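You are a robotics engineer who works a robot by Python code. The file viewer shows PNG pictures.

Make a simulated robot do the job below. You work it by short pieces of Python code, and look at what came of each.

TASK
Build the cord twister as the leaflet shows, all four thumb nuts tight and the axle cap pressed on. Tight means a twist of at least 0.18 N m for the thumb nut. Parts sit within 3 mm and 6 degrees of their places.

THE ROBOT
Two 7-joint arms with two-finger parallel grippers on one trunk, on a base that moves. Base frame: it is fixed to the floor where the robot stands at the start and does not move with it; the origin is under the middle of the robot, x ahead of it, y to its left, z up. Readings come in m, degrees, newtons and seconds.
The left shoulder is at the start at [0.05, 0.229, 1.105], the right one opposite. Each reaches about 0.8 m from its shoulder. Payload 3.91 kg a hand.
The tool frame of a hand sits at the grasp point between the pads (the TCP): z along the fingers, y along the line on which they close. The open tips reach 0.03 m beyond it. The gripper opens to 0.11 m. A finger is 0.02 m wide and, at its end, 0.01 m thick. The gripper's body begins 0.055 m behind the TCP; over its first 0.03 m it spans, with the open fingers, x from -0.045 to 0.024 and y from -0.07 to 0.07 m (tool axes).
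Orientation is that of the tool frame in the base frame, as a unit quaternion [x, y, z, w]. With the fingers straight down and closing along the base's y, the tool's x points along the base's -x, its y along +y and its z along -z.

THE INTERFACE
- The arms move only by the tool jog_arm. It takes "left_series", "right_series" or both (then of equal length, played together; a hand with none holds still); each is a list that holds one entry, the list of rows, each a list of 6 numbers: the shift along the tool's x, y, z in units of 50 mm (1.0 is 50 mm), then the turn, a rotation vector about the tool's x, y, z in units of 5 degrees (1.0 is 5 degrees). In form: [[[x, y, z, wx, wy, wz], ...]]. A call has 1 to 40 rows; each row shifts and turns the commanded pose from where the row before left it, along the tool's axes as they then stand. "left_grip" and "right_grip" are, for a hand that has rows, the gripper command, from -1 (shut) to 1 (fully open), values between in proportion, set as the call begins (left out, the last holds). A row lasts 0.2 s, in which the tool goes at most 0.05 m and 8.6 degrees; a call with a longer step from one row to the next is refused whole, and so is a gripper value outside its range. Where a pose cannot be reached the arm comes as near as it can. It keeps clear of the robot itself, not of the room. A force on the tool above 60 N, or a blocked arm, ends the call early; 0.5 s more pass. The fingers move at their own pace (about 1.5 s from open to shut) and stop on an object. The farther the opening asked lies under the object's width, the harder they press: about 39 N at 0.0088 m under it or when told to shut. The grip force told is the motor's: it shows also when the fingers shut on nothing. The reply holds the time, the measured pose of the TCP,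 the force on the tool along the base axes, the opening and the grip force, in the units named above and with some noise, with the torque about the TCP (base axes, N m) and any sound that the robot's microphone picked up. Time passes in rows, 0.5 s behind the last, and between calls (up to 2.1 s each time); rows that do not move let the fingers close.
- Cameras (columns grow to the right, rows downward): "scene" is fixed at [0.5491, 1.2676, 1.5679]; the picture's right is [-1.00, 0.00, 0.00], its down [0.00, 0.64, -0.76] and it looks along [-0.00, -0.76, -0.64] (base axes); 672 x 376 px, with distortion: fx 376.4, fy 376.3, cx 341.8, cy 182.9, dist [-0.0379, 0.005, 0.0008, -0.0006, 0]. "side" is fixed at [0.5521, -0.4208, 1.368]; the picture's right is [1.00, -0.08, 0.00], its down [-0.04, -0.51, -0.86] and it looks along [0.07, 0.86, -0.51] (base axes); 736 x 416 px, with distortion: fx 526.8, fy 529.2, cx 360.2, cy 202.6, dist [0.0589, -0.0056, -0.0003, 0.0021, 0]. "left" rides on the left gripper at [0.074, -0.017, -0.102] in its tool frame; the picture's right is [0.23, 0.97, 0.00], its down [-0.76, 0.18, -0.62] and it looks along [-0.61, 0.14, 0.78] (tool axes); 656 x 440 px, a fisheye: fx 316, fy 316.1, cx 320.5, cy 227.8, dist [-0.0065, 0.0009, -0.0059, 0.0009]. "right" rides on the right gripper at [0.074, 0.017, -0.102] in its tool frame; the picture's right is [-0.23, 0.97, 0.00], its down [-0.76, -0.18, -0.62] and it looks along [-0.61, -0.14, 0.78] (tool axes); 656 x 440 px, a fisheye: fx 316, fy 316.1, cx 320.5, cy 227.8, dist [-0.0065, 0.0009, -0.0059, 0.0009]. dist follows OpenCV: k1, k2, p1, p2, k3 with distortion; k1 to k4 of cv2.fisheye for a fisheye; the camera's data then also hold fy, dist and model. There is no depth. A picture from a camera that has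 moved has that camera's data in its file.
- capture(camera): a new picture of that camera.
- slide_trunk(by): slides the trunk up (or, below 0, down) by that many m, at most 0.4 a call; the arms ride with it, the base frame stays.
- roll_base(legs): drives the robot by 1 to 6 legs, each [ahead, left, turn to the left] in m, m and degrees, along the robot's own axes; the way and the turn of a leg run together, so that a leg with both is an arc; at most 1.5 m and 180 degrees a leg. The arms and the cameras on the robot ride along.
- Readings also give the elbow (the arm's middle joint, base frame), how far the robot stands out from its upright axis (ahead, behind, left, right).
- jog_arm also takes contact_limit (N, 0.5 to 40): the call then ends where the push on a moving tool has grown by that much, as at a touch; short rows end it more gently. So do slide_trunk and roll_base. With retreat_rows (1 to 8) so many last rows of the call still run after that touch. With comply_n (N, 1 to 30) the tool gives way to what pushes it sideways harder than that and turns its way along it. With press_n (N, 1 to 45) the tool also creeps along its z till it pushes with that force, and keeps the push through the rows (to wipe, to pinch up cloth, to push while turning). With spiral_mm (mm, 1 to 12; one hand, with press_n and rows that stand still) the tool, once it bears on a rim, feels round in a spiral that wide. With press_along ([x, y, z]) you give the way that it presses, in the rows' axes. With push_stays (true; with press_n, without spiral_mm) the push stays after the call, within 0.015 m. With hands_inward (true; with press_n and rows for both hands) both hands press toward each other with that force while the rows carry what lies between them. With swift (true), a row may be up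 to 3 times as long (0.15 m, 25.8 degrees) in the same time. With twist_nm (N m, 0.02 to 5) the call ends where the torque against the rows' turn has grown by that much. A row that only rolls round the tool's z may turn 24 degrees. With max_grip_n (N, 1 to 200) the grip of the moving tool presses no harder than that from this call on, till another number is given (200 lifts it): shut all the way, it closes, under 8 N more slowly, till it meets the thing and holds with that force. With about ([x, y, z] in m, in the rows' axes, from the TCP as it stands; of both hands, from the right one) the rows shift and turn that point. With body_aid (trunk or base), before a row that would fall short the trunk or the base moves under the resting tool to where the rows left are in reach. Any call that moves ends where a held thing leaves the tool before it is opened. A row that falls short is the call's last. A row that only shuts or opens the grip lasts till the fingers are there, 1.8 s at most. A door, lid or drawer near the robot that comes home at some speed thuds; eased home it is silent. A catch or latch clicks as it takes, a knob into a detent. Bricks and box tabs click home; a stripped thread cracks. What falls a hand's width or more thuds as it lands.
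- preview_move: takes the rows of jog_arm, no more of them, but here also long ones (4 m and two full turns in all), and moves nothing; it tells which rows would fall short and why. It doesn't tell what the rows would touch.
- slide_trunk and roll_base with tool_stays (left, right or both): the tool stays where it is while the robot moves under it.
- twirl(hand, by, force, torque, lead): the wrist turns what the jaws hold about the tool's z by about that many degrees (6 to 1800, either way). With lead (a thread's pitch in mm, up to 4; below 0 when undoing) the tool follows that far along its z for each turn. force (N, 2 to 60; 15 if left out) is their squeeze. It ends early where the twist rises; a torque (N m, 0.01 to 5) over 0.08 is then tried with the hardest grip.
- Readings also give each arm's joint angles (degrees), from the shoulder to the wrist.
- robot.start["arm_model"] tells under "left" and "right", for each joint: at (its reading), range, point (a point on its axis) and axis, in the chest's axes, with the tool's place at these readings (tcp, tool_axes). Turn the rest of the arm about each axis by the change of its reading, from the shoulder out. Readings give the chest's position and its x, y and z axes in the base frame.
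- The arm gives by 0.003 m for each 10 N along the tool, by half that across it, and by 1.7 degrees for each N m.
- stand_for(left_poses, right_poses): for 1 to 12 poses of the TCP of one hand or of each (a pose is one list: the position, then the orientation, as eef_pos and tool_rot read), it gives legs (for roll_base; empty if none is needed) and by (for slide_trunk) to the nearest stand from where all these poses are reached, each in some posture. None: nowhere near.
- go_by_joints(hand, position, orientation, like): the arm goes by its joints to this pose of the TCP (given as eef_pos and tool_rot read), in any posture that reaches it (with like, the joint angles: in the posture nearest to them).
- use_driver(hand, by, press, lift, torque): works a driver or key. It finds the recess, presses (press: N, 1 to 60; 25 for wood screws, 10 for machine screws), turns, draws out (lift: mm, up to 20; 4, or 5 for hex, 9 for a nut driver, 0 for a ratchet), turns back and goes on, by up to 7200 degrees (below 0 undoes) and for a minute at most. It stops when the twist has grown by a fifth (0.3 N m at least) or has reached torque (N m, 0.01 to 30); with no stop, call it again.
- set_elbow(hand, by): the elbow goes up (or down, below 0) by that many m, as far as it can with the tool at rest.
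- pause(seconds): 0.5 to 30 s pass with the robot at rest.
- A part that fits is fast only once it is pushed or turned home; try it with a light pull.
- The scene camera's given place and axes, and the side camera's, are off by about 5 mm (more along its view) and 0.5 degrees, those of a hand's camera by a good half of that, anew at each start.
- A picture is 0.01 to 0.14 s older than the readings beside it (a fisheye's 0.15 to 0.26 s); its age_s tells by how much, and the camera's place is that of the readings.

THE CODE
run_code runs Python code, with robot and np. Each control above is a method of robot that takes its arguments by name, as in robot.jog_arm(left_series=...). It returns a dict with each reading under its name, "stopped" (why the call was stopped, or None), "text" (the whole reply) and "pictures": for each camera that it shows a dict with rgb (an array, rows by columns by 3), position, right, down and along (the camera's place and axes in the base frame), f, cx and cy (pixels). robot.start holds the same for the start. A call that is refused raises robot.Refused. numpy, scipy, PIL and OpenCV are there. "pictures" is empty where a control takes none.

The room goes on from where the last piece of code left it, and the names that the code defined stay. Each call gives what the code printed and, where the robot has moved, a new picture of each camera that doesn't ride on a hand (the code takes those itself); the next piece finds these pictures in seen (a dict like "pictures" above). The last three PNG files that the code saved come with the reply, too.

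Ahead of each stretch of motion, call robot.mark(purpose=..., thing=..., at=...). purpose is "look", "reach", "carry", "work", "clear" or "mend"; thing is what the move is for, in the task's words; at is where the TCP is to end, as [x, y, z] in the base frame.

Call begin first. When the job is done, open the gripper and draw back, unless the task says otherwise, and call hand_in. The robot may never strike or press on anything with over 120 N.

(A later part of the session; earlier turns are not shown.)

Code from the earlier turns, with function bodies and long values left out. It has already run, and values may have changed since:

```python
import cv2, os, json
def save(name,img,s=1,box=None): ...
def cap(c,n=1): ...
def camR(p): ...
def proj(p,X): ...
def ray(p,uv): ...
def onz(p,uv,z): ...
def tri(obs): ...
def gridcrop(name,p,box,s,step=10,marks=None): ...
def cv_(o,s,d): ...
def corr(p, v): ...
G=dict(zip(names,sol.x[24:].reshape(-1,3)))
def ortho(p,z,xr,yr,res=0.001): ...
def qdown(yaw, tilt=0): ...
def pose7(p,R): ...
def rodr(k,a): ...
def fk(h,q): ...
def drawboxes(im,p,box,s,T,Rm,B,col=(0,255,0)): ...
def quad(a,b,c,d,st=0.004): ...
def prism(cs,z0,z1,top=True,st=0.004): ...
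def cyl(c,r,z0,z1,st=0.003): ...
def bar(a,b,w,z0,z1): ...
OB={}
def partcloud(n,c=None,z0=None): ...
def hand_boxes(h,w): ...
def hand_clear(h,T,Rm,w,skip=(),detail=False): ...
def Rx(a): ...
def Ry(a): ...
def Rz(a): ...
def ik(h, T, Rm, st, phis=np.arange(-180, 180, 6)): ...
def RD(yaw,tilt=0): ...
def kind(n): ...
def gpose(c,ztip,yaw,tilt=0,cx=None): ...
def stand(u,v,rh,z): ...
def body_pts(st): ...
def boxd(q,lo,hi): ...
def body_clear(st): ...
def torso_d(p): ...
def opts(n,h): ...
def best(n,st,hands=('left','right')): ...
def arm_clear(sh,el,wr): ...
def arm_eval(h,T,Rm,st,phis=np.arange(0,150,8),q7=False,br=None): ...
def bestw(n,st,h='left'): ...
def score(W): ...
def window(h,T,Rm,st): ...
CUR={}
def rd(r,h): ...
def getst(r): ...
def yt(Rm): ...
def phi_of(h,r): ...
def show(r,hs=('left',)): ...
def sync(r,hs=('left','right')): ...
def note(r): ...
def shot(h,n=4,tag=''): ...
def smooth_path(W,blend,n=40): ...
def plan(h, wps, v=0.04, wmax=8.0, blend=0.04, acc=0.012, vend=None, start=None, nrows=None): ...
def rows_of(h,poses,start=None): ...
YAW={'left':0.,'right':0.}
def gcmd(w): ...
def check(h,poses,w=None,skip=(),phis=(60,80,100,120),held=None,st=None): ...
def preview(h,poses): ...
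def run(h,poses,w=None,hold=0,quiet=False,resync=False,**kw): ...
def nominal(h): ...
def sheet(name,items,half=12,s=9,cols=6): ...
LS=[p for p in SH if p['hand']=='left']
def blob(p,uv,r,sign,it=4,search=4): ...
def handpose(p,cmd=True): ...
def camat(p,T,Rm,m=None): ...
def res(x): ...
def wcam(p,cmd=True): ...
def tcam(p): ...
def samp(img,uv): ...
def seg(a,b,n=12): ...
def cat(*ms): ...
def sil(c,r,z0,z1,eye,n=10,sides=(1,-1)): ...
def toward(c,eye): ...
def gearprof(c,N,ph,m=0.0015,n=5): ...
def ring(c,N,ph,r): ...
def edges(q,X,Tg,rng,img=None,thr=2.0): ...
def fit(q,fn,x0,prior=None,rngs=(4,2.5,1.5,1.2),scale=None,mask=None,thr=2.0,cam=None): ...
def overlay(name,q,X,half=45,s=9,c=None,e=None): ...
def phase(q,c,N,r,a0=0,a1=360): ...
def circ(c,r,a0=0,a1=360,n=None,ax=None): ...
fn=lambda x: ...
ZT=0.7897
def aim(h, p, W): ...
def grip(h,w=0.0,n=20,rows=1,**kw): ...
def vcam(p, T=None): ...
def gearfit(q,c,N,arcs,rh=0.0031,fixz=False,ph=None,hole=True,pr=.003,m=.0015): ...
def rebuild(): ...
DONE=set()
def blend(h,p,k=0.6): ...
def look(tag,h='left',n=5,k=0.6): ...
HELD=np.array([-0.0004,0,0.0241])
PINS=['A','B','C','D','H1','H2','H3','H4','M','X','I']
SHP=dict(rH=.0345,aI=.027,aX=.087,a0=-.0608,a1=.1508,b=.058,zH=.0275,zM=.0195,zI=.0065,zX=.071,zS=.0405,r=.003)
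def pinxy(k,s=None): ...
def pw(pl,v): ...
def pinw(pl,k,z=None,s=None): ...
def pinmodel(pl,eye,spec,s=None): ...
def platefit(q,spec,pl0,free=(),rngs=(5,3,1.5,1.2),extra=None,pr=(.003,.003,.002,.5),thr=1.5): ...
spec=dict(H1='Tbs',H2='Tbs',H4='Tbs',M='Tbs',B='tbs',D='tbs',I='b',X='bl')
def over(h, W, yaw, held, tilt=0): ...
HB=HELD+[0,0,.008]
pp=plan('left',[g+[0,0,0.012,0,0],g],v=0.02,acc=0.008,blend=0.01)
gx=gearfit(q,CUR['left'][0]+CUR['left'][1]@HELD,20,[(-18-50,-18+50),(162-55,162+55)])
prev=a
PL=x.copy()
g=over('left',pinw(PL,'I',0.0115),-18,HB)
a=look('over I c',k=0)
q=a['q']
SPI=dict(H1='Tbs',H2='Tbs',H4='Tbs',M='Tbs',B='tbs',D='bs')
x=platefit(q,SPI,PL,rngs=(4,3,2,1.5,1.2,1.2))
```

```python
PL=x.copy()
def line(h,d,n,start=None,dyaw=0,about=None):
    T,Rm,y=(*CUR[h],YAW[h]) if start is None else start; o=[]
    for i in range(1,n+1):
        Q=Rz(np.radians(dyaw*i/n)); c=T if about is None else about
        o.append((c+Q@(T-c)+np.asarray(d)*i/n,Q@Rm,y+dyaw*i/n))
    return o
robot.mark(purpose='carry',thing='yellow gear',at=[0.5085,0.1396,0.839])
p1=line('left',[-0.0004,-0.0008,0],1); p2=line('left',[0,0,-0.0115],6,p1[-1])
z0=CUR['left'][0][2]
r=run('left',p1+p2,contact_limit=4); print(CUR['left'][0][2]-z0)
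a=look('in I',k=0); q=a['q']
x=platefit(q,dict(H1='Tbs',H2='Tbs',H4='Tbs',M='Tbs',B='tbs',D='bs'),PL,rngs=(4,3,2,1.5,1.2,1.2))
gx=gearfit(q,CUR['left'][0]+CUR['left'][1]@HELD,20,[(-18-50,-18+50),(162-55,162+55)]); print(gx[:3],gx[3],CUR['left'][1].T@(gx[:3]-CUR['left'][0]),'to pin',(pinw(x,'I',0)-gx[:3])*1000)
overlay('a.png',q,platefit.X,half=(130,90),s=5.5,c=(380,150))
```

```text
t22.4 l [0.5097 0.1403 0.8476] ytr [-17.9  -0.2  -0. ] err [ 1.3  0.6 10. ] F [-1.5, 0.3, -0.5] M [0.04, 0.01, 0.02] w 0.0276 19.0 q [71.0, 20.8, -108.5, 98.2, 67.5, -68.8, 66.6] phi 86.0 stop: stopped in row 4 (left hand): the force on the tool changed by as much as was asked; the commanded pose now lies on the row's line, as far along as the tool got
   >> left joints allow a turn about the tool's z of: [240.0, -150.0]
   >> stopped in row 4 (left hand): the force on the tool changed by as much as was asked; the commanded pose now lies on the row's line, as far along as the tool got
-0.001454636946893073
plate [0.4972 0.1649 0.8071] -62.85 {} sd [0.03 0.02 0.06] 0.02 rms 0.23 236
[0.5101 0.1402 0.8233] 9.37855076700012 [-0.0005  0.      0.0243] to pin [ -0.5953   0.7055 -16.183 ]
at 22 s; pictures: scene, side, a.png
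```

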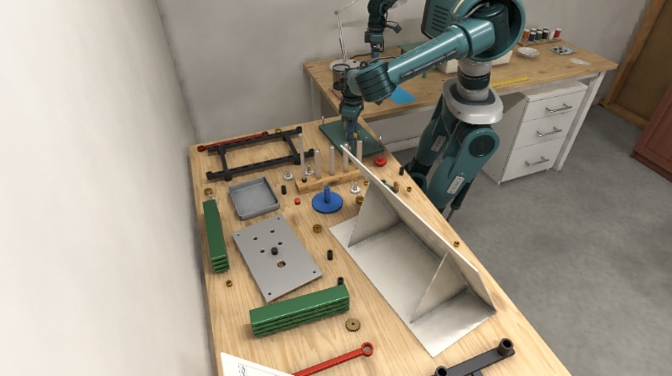

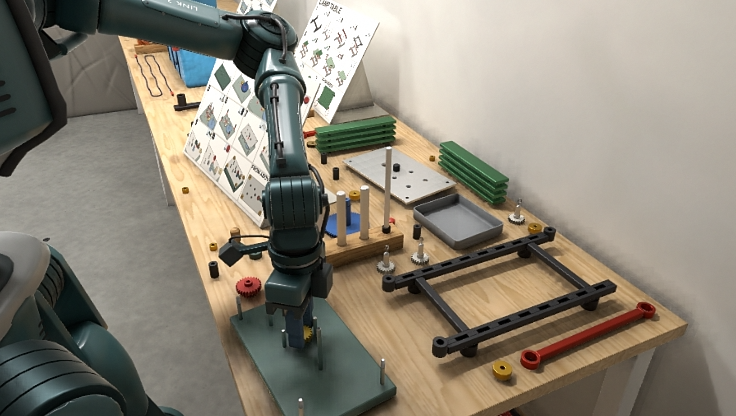

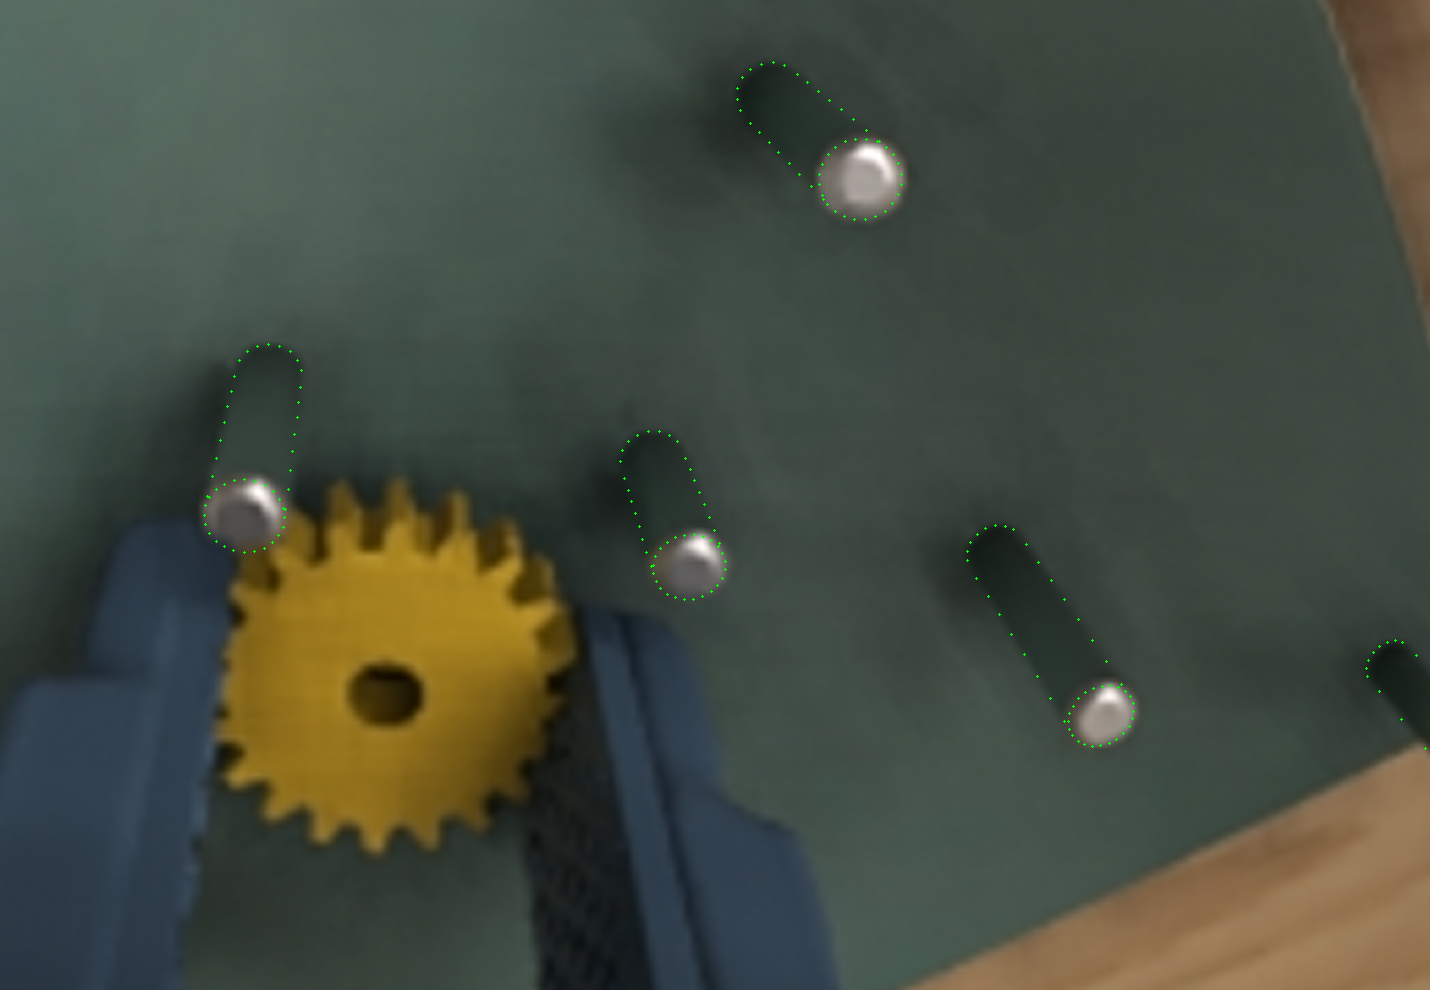

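```python
def feel(h,n=8,mm=2,rows=3,**kw):
    z0=CUR[h][0].copy()
    r=note(robot.jog_arm(**{h+'_series':[[[0]*6]*rows]},press_n=n,**({'spiral_mm':mm} if mm else {}),**kw)); show(r,(h,))
    CUR[h]=(rd(r,h)[0],CUR[h][1]); return r
robot.mark(purpose='work',thing='yellow gear onto its pin',at=[0.509,0.141,0.839])
r=feel('left',8,2)
a=look('in I2'); q=a['q']
x=platefit(q,dict(H1='Tbs',H2='Tbs',H4='Tbs',M='Tbs',B='tbs',D='bs'),x,rngs=(4,3,2,1.5,1.2,1.2))
gx=gearfit(q,CUR['left'][0]+CUR['left'][1]@HELD,20,[(-18-50,-18+50),(162-55,162+55)]); print(gx[:3],gx[3],CUR['left'][1].T@(gx[:3]-CUR['left'][0]),'to pin',(pinw(x,'I',0)-gx[:3])*1000)
overlay('a.png',q,platefit.X,half=(130,90),s=5.5,c=(380,150))
```

```text
t24.8 l [0.508  0.1403 0.8412] ytr [-17.9  -0.1   0.1] err [-1.7  0.  -6.4] F [-0.1, 0.2, -0.4] M [-0.03, 0.01, 0.02] w 0.0276 18.7 q [70.0, 20.5, -108.8, 97.1, 66.5, -68.2, 66.5] phi 87.0 stop: stopped in row 3 (left hand): it sank and bears again, or is held from two sides; the commanded pose is now the measured one
   >> left joints allow a turn about the tool's z of: [240.0, -150.0]
   >> the left tool went since the first touch: [-0.0004, 0.0, -0.0083]
   >> stopped in row 3 (left hand): it sank and bears again, or is held from two sides; the commanded pose is now the measured one
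plate [0.4959 0.1642 0.8085] -62.8 {} sd [0.03 0.02 0.06] 0.02 rms 0.26 227
[0.5083 0.1399 0.8165] -8.517251285002303 [-0.0003  0.      0.0239] to pin [-0.0767  0.3313 -7.9044]
at 25 s; pictures: scene, side, a.png
```

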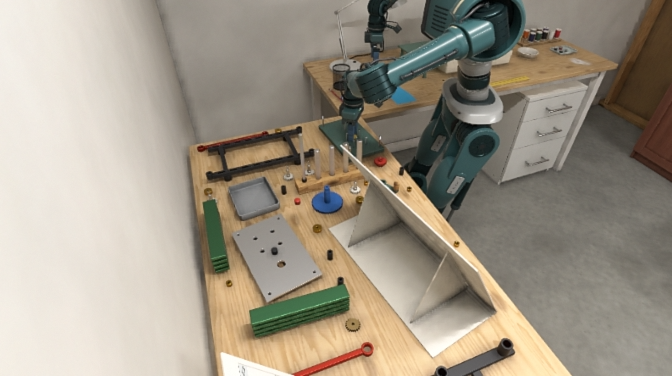

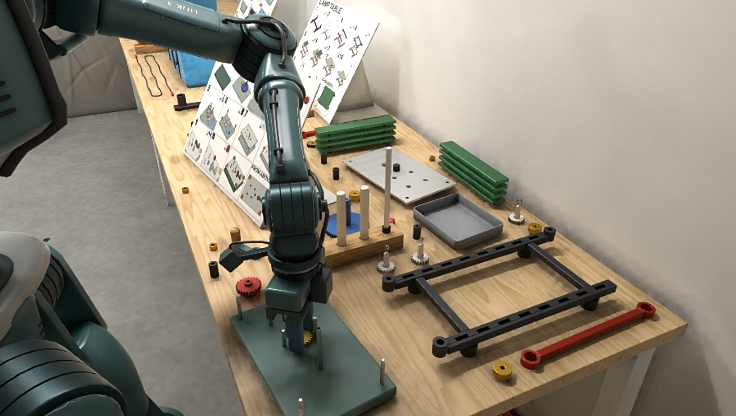

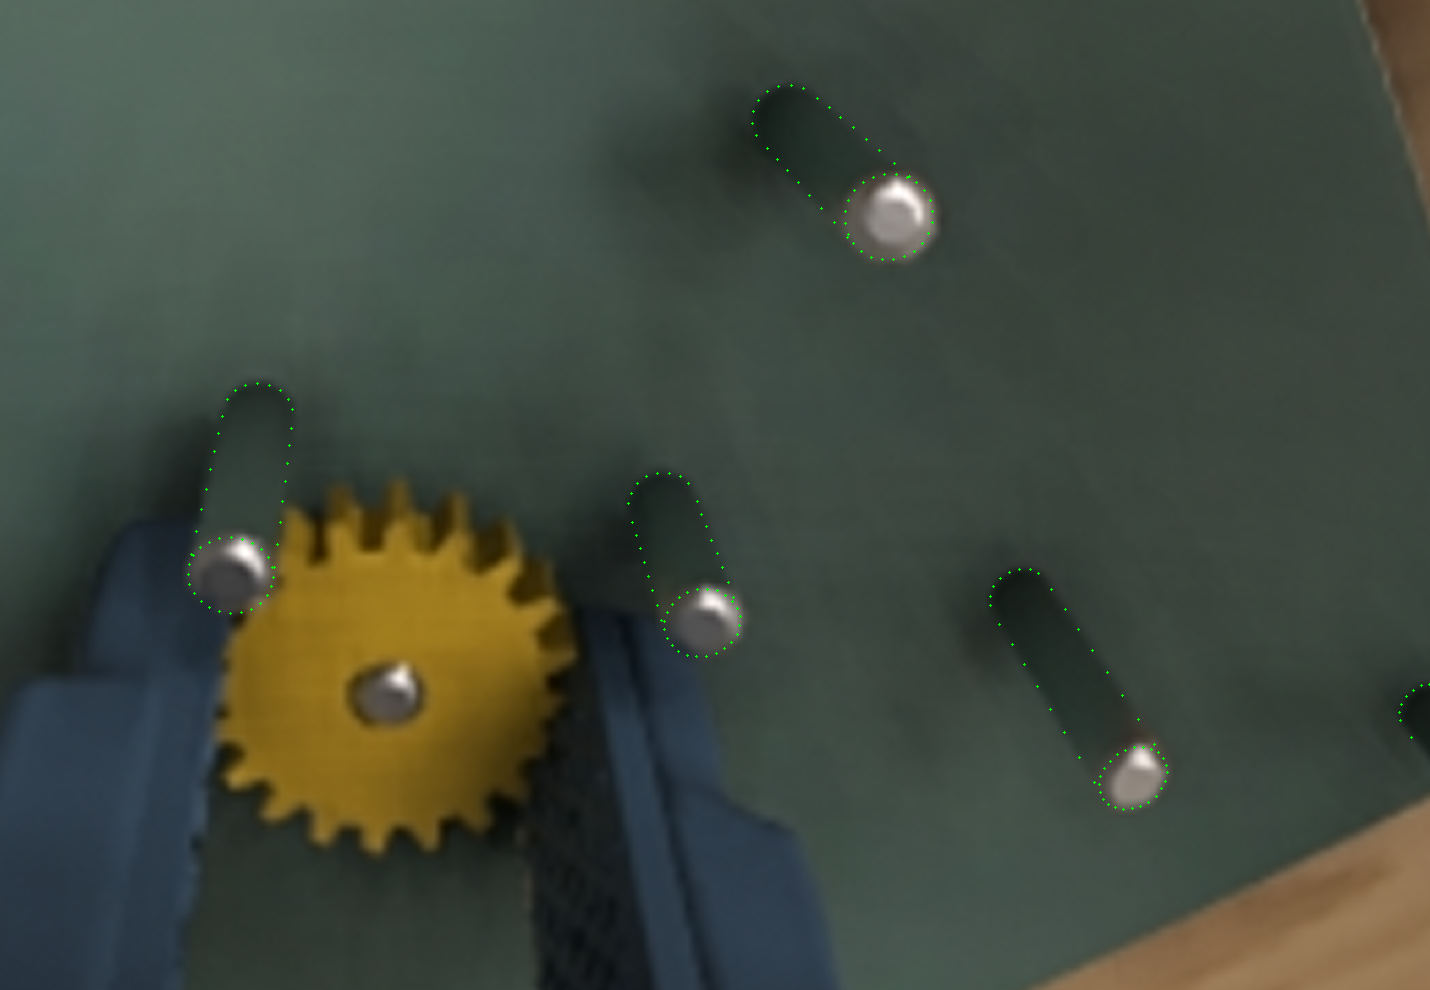

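```python
PL=np.array([0.4960,0.1641,0.8073,-62.87]); ZP=PL[2]
def placed(n,k,z0):
    DONE.add(n); OB[n]=partcloud(n,pinw(PL,k),ZP+z0)
for k in PINS: t=pinw(PL,k); OB['pin'+k]=cyl(t,0.003,ZP,t[2]+0.001)
placed('yel','I',0)
robot.mark(purpose='clear',thing='yellow gear',at=[0.508,0.14,0.89])
r=grip('left',0.036,None)
T=CUR['left'][0]; c=G['blue']
pp=plan('left',[(T[0],T[1],0.91,-18),(0.535,0.27,1.0,0),(c[0]-0.012,c[1]-0.01,1.0,21),(c[0],c[1],0.90,21)],blend=[0.03,0.08,0.04],vend=0.008)
check('left',pp,skip=('yel',)); print([hand_clear('left',p[0],p[1],.036,('yel',),True)[0] for p in pp])
```

```text
t25.4 l [0.5079 0.1403 0.8412] ytr [-17.9  -0.1   0.1] err [-0.2  0.4  0.8] F [-0.2, -0.2, 0.2] M [-0.03, -0.03, -0.02] w 0.0357 0.1 q [69.9, 20.5, -108.8, 97.1, 66.5, -68.2, 66.5] phi 87.0 stop: None
   >> left joints allow a turn about the tool's z of: [240.0, -150.0]
rows 17 hand [(0.0027, 'pinH3', 0), (0.0027, 'pinH3', 1), (0.019, 'blue', 16)] arm {60: 0.044, 80: 0.034, 100: 0.027, 120: 0.027}
[(0.0027, 'pinH3'), (0.0027, 'pinH3'), (0.0253, 'pinH3'), (0.0476, 'pinX'), (0.0805, 'pinX'), (0.0701, 'rod1'), (0.0508, 'rod1'), (0.0487, 'rod1'), (0.4024, 'wall'), (0.3806, 'wall'), (0.3588, 'wall'), (0.0508, 'leaflet'), (0.0377, 'leaflet'), (0.0335, 'rod5'), (0.0305, 'rod5'), (0.0231, 'blue'), (0.0191, 'blue')]
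at 25 s; pictures: scene, side
```

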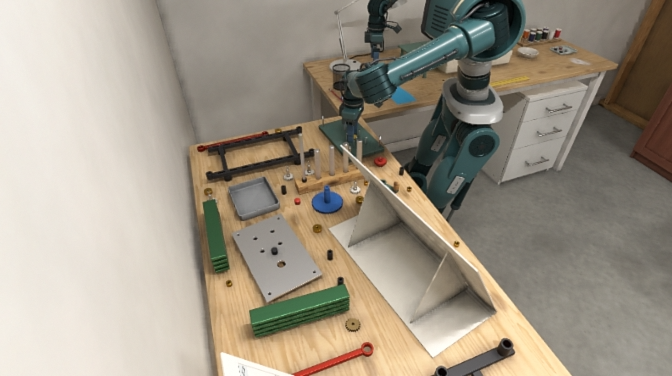

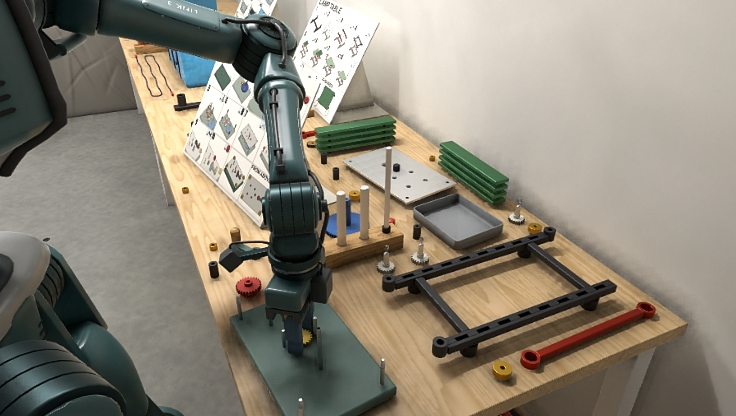

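```python
robot.mark(purpose='reach',thing='blue gear',at=[c[0],c[1],0.842])
r=run('left',pp,hold=2)
a=look('pre blue'); q=a['q']; save('a.png',a['rgb'],2)
cb=np.r_[G['blue'][:2],ZT+.008]
overlay('b.png',q,np.vstack([circ(cb,.0465)[0],circ(cb,.008)[0],circ(G['blue'],.003)[0]]),half=(85,75),s=7,c=(325,125))
```

```text
t29.3 l [0.5901 0.4558 0.8973] ytr [21.   0.   0.1] err [ 0.8 -0.  -2.7] F [-0.1, 0.5, -0.2] M [-0.02, 0.02, 0.0] w 0.0357 0.1 q [75.8, 60.9, -102.2, 90.3, 82.3, -65.6, 52.8] phi 76.0 stop: None
   >> left joints allow a turn about the tool's z of: [220.0, -120.0]
at 29 s; pictures: scene, side, a.png, b.png
```

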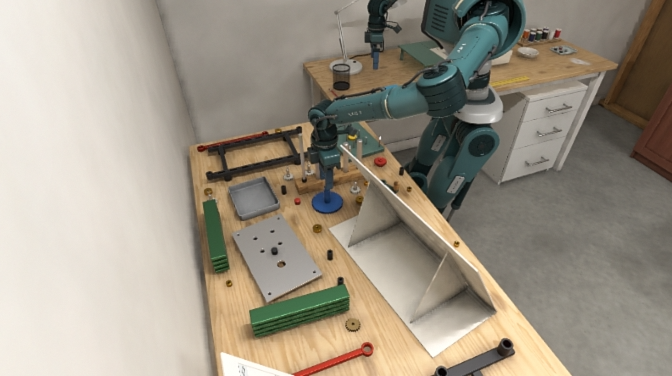

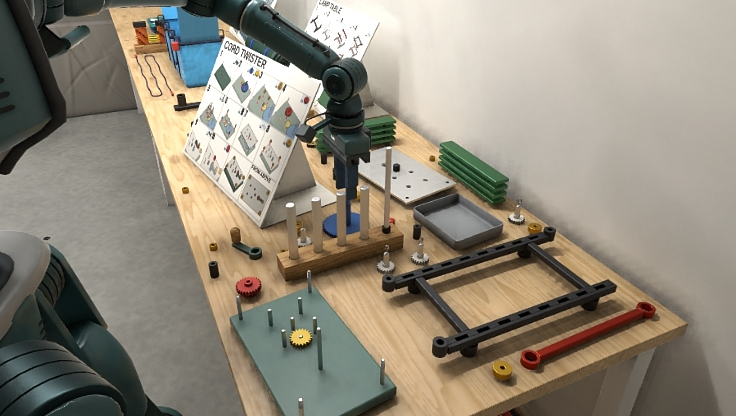

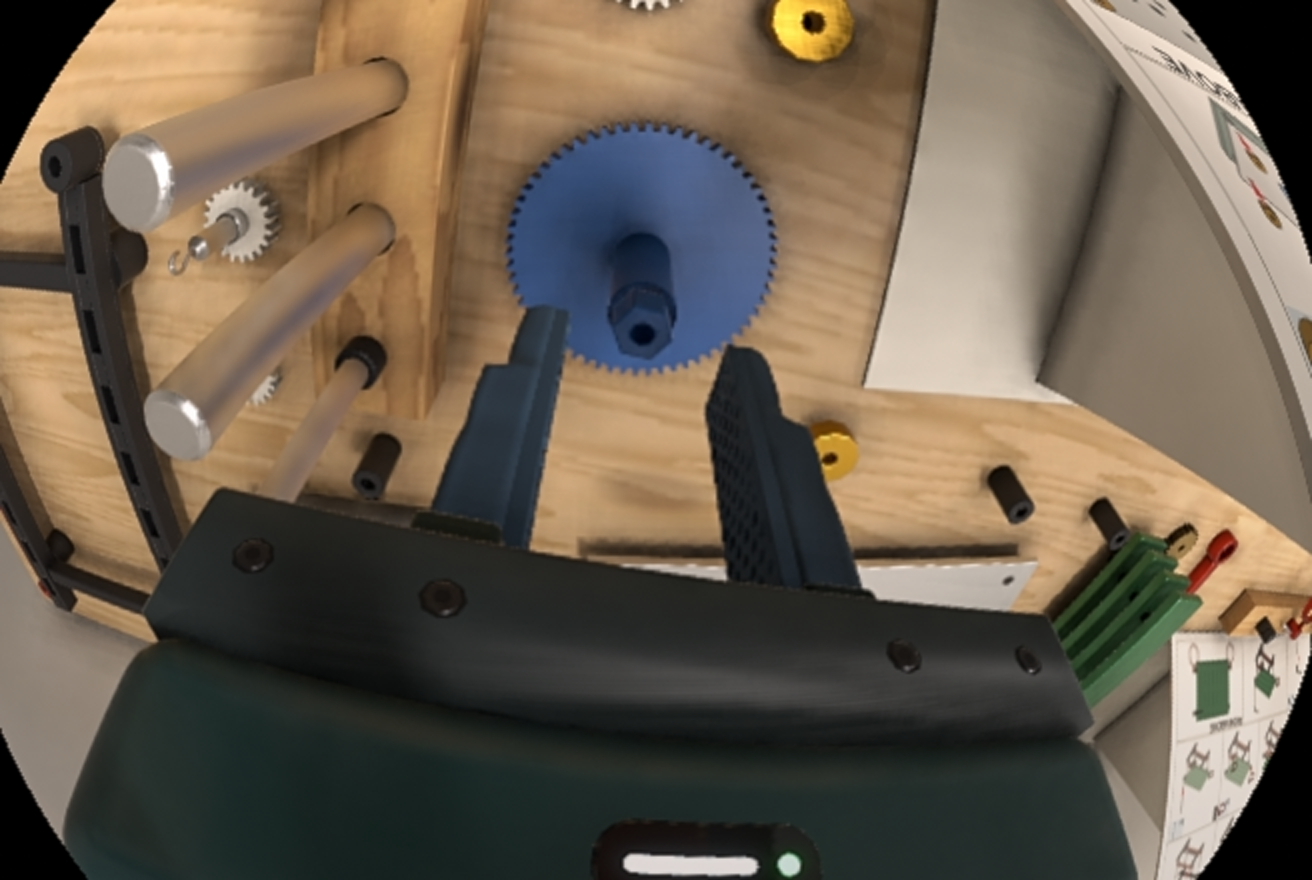

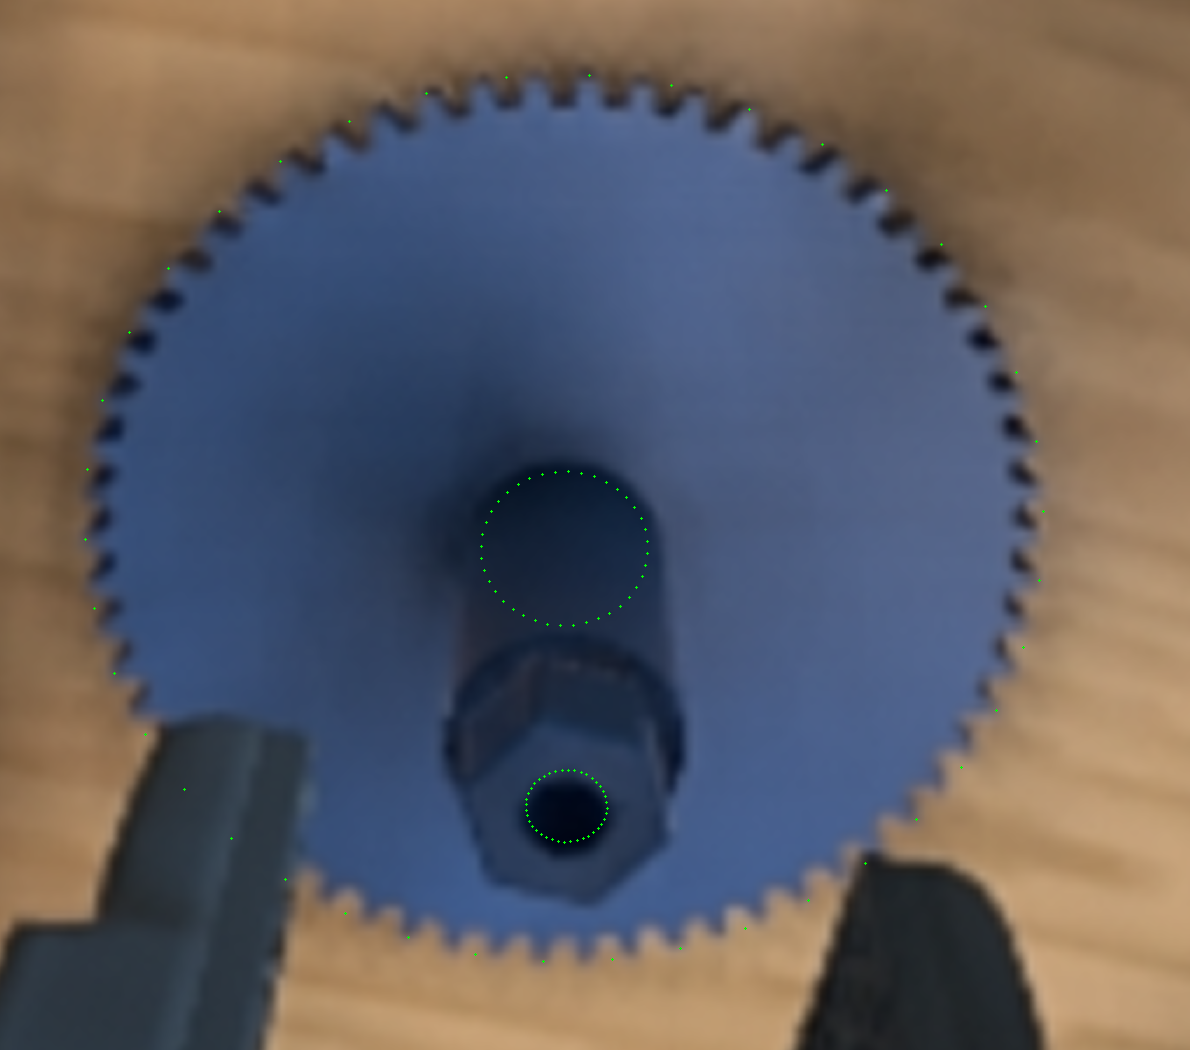

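```python
def hexm(c,af,ang,n=6):
    # ang: direction of a corner
    R_=af/3**.5; V=[np.asarray(c)+R_*np.array([np.cos(np.radians(ang+60*i)),np.sin(np.radians(ang+60*i)),0]) for i in range(7)]
    return cat(*[seg(V[i]*.85+V[i+1]*.15,V[i]*.15+V[i+1]*.85,n) for i in range(6)])
print([(N,round(phase(q,cb,N,0.045,201-100,201+100)[1],1)) for N in range(57,64)])
gx=gearfit(q,cb,60,[(201-105,201+105),(21-35,21+35)],hole=False); gx=gearfit(q,gx[:3],60,[(201-105,201+105),(21-35,21+35)],hole=False); print(gx*1000,fit.sd*1000,fit.rms); X1=gearfit.X
hx=fit(q,lambda x:cat(circ([gx[0]+x[3],gx[1]+x[4],x[0]],x[5]),hexm([gx[0]+x[3],gx[1]+x[4],x[0]],x[1],x[2])),[0.854,.014,21,0,0,.0032],prior=[.004,.001,10,1e-5,1e-5,.0003],rngs=(2.5,2,1.5,1.2)); print(hx*1000,fit.rms)
X2=hexm([gx[0],gx[1],hx[0]],hx[1],hx[2])[0]
overlay('a.png',q,np.vstack([X1,X2,circ([gx[0],gx[1],hx[0]],hx[5])[0],circ(gx[:3],.009)[0]]),half=(85,75),s=7,c=(325,125))
def rect(q,c,half,res=0.0001,z=None):
    g=np.arange(-half,half,res); XX,YY=np.meshgrid(g,-g); X=np.stack([c[0]+XX,c[1]+YY,np.full_like(XX,c[2])],-1); uv=proj(q,X).astype(np.float32)
    return cv2.remap(q['rgb'],uv[...,0],uv[...,1],cv2.INTER_CUBIC)
q0=wcam(LS[0],False); cc=G['crank'].copy()
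ch=fit(q0,lambda x:cat(hexm([x[0],x[1],cc[2]],x[2],x[3]),circ([x[0],x[1],cc[2]],x[4])),[cc[0],cc[1],.0146,15,.0115],prior=[.002,.002,.001,20,.001],rngs=(1.5,1.2,1.2)); print(ch,fit.rms,'arm dir',np.degrees(np.arctan2(*(G['cknob']-cc)[1::-1])))
save('b.png',rect(q0,cc+[-.018,.016,0],0.045))
```

```text
[(57, np.float64(3.5)), (58, np.float64(6.3)), (59, np.float64(17.3)), (60, np.float64(17.5)), (61, np.float64(5.7)), (62, np.float64(4.4)), (63, np.float64(3.1))]
[ 589.4563  455.7252  798.2499 1292.7791    0.4013    3.1   ] [ 0.0371  0.0304  0.1204 28.9939  0.0272  0.5   ] 0.17633899313701082
[  854.8881    13.9034 48503.5532    -0.003      0.0044     3.1815] 0.13336083664921486
[ 0.4198  0.3716  0.015  -6.9651  0.0119] 0.14727850412520785 arm dir 137.76533094690566
at 29 s; pictures: a.png, b.png
```

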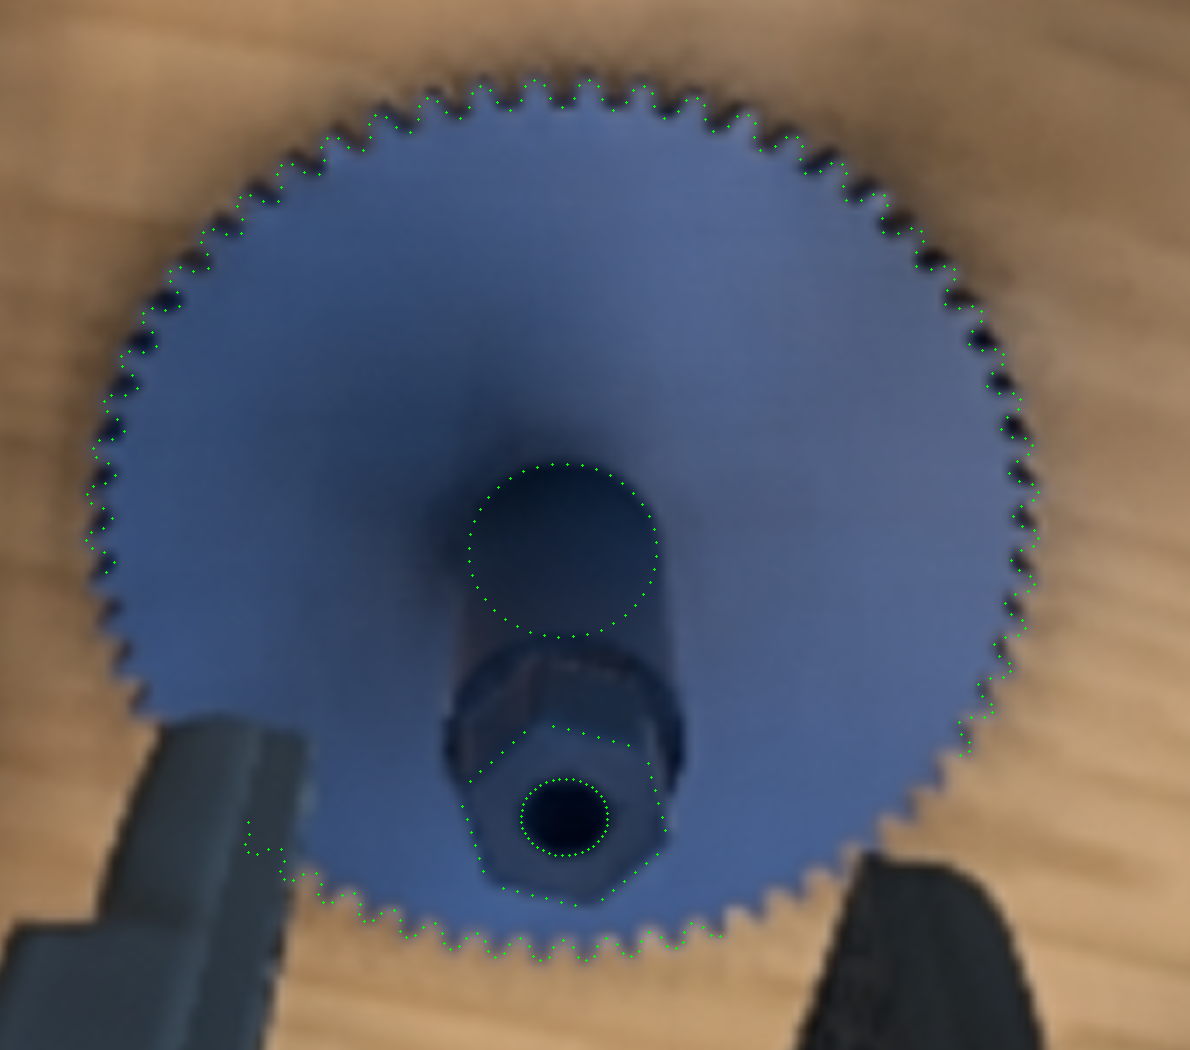

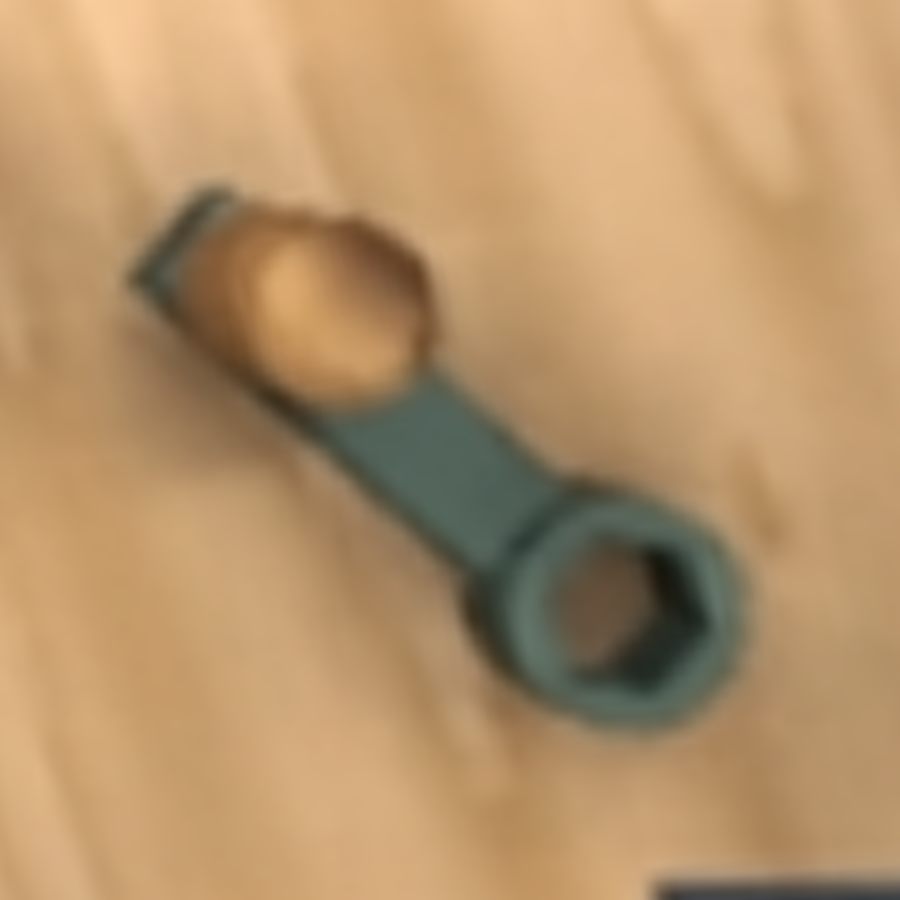

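```python
g=np.r_[gx[:2],gx[2]-0.008+0.052,21]; BLUE0=gx.copy()
pp=plan('left',[g],v=0.02,acc=0.008); check('left',pp,skip=('blue',))
r=run('left',pp,hold=1)
r=grip('left',0,20)
a=look('grip blue'); q=a['q']; T=CUR['left'][0]
cb=np.r_[T[:2],T[2]-0.044]
gx=gearfit(q,cb,60,[(201-80,201+80)],hole=False); gx=gearfit(q,gx[:3],60,[(201-80,201+80)],hole=False); print(gx*1000,fit.sd*1000,fit.rms,CUR['left'][1].T@(gx[:3]-T)); X1=gearfit.X
overlay('a.png',q,np.vstack([X1,hexm(gx[:3]+[0,0,.0566],.014,49.3)[0],circ(gx[:3]+[0,0,.0566],.0032)[0]]),half=(110,110),s=5.5,c=(325,170))
```

```text
rows 6 hand [(0.0226, 'rod4', 4), (0.0226, 'rod4', 5), (0.0237, 'rod4', 3)] arm {60: 0.017, 80: 0.011, 100: 0.01, 120: 0.013}
t30.8 l [0.5902 0.4559 0.8407] ytr [21.   0.   0.1] err [ 0.7  0.2 -1.5] F [0.2, 0.0, -0.2] M [0.01, -0.03, 0.01] w 0.0357 0.1 q [69.2, 56.5, -102.7, 83.1, 80.8, -59.1, 51.5] phi 73.0 stop: None
   >> left joints allow a turn about the tool's z of: [220.0, -120.0]
t32.2 l [0.5904 0.4559 0.8408] ytr [21.  -0.2 -0.3] err [ 0.9  0.2 -1.4] F [-0.4, -0.6, 0.0] M [0.04, 0.02, 0.01] w 0.0188 19.1 q [69.1, 56.6, -102.5, 83.0, 81.3, -59.0, 51.0] phi 73.0 stop: None
   >> left joints allow a turn about the tool's z of: [220.0, -120.0]
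[ 589.4958  455.788   797.8331 1284.9438    0.3782    3.1   ] [ 0.0317  0.0335  0.0962 37.0411  0.0232  0.5   ] 0.1256736021850391 [0.0007 0.0001 0.0438]
at 32 s; pictures: scene, side, a.png
```

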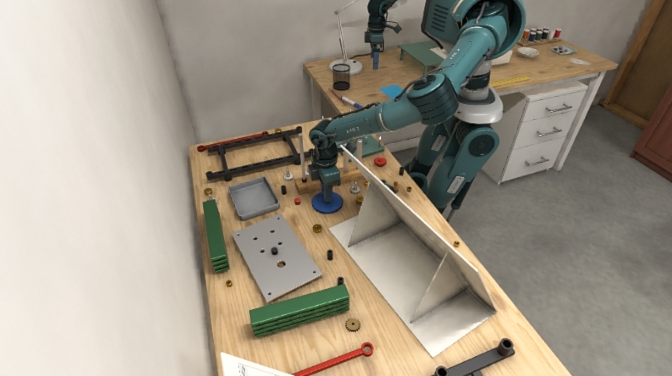

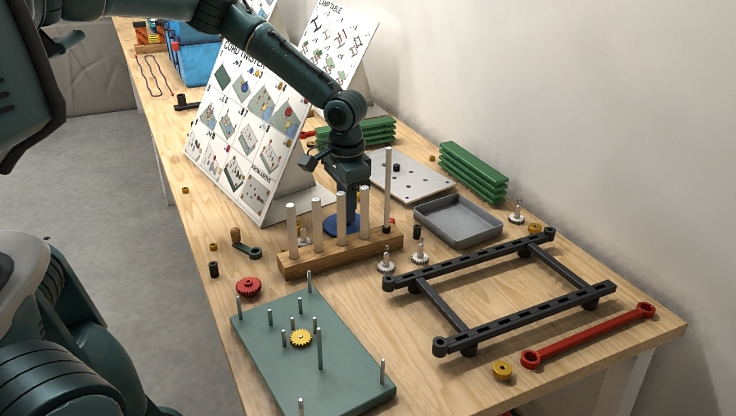

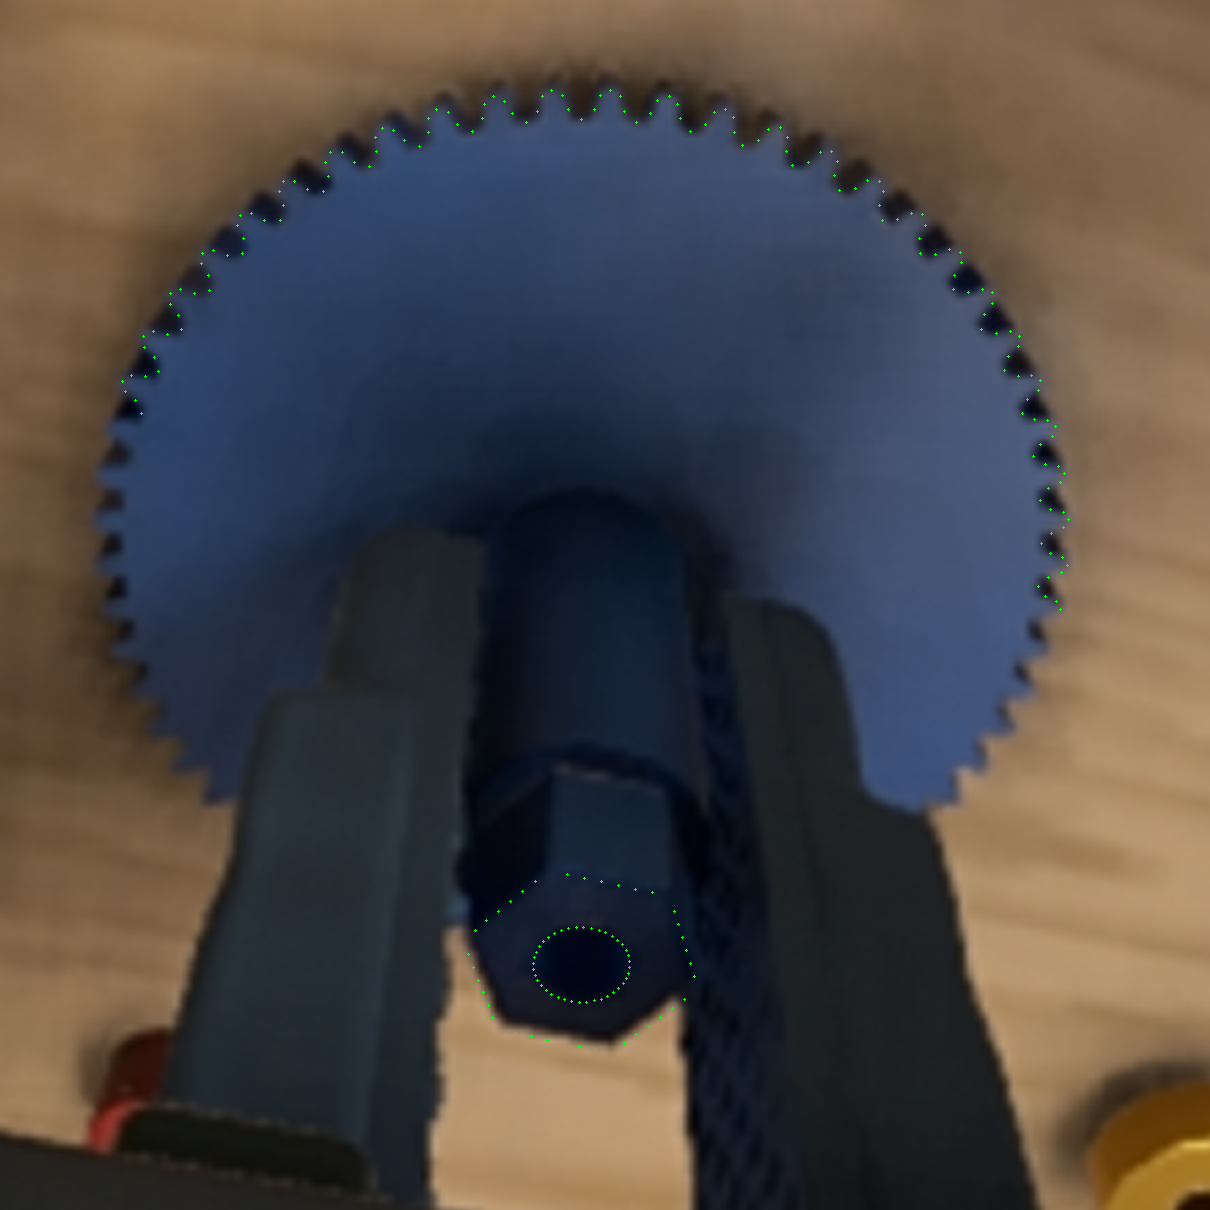

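```python
HELD=np.array([0.0007,0.0001,0.0438]); HB=HELD+[0,0,.008]; del OB['blue']
T=CUR['left'][0]; g=over('left',pinw(PL,'X',0.079),1.7,HB)
pp=plan('left',[(T[0]-0.004,T[1]-0.004,1.025,21),(g[0],g[1]+0.04,1.025,1.7),g+[0,0,0.03,0,0],g],blend=[0.04,0.06,0.015],vend=0.006)
held=np.vstack([cyl([0,0],.0465,.0438,.0518,0.005)]); check('left',pp,held=held)
robot.mark(purpose='carry',thing='blue gear',at=[g[0],g[1],0.859])
r=run('left',pp,hold=3)
a=look('over X'); q=a['q']; save('a.png',a['rgb'],2)
X=np.vstack([np.vstack([circ(pinw(PL,k),.0028,n=12)[0],circ(pinw(PL,k,0),.003,n=12)[0]]) for k in PINS])
overlay('b.png',q,X,half=(200,120),s=3.5,c=(340,120))
```

```text
rows 20 hand [(0.0229, 'rod4', 0), (0.0245, 'rod4', 1), (0.0275, 'pinX', 19)] arm {60: 0.018, 80: 0.012, 100: 0.011, 120: 0.014}
  held [ 23  23  29  29  29  39  29  35  50  50  60  82 102  87  73  52  33  18   9   5]
t36.9 l [0.5351 0.0847 0.9387] ytr [ 1.6  0.1 -0. ] err [-1.3 -1.9  0.6] F [0.2, 0.6, -1.4] M [0.0, -0.02, 0.01] w 0.0187 18.9 q [80.3, 13.3, -101.9, 95.6, 78.8, -77.1, 86.1] phi 88.0 stop: None
   >> left joints allow a turn about the tool's z of: [260.0, -90.0]
at 37 s; pictures: scene, side, a.png, b.png
```

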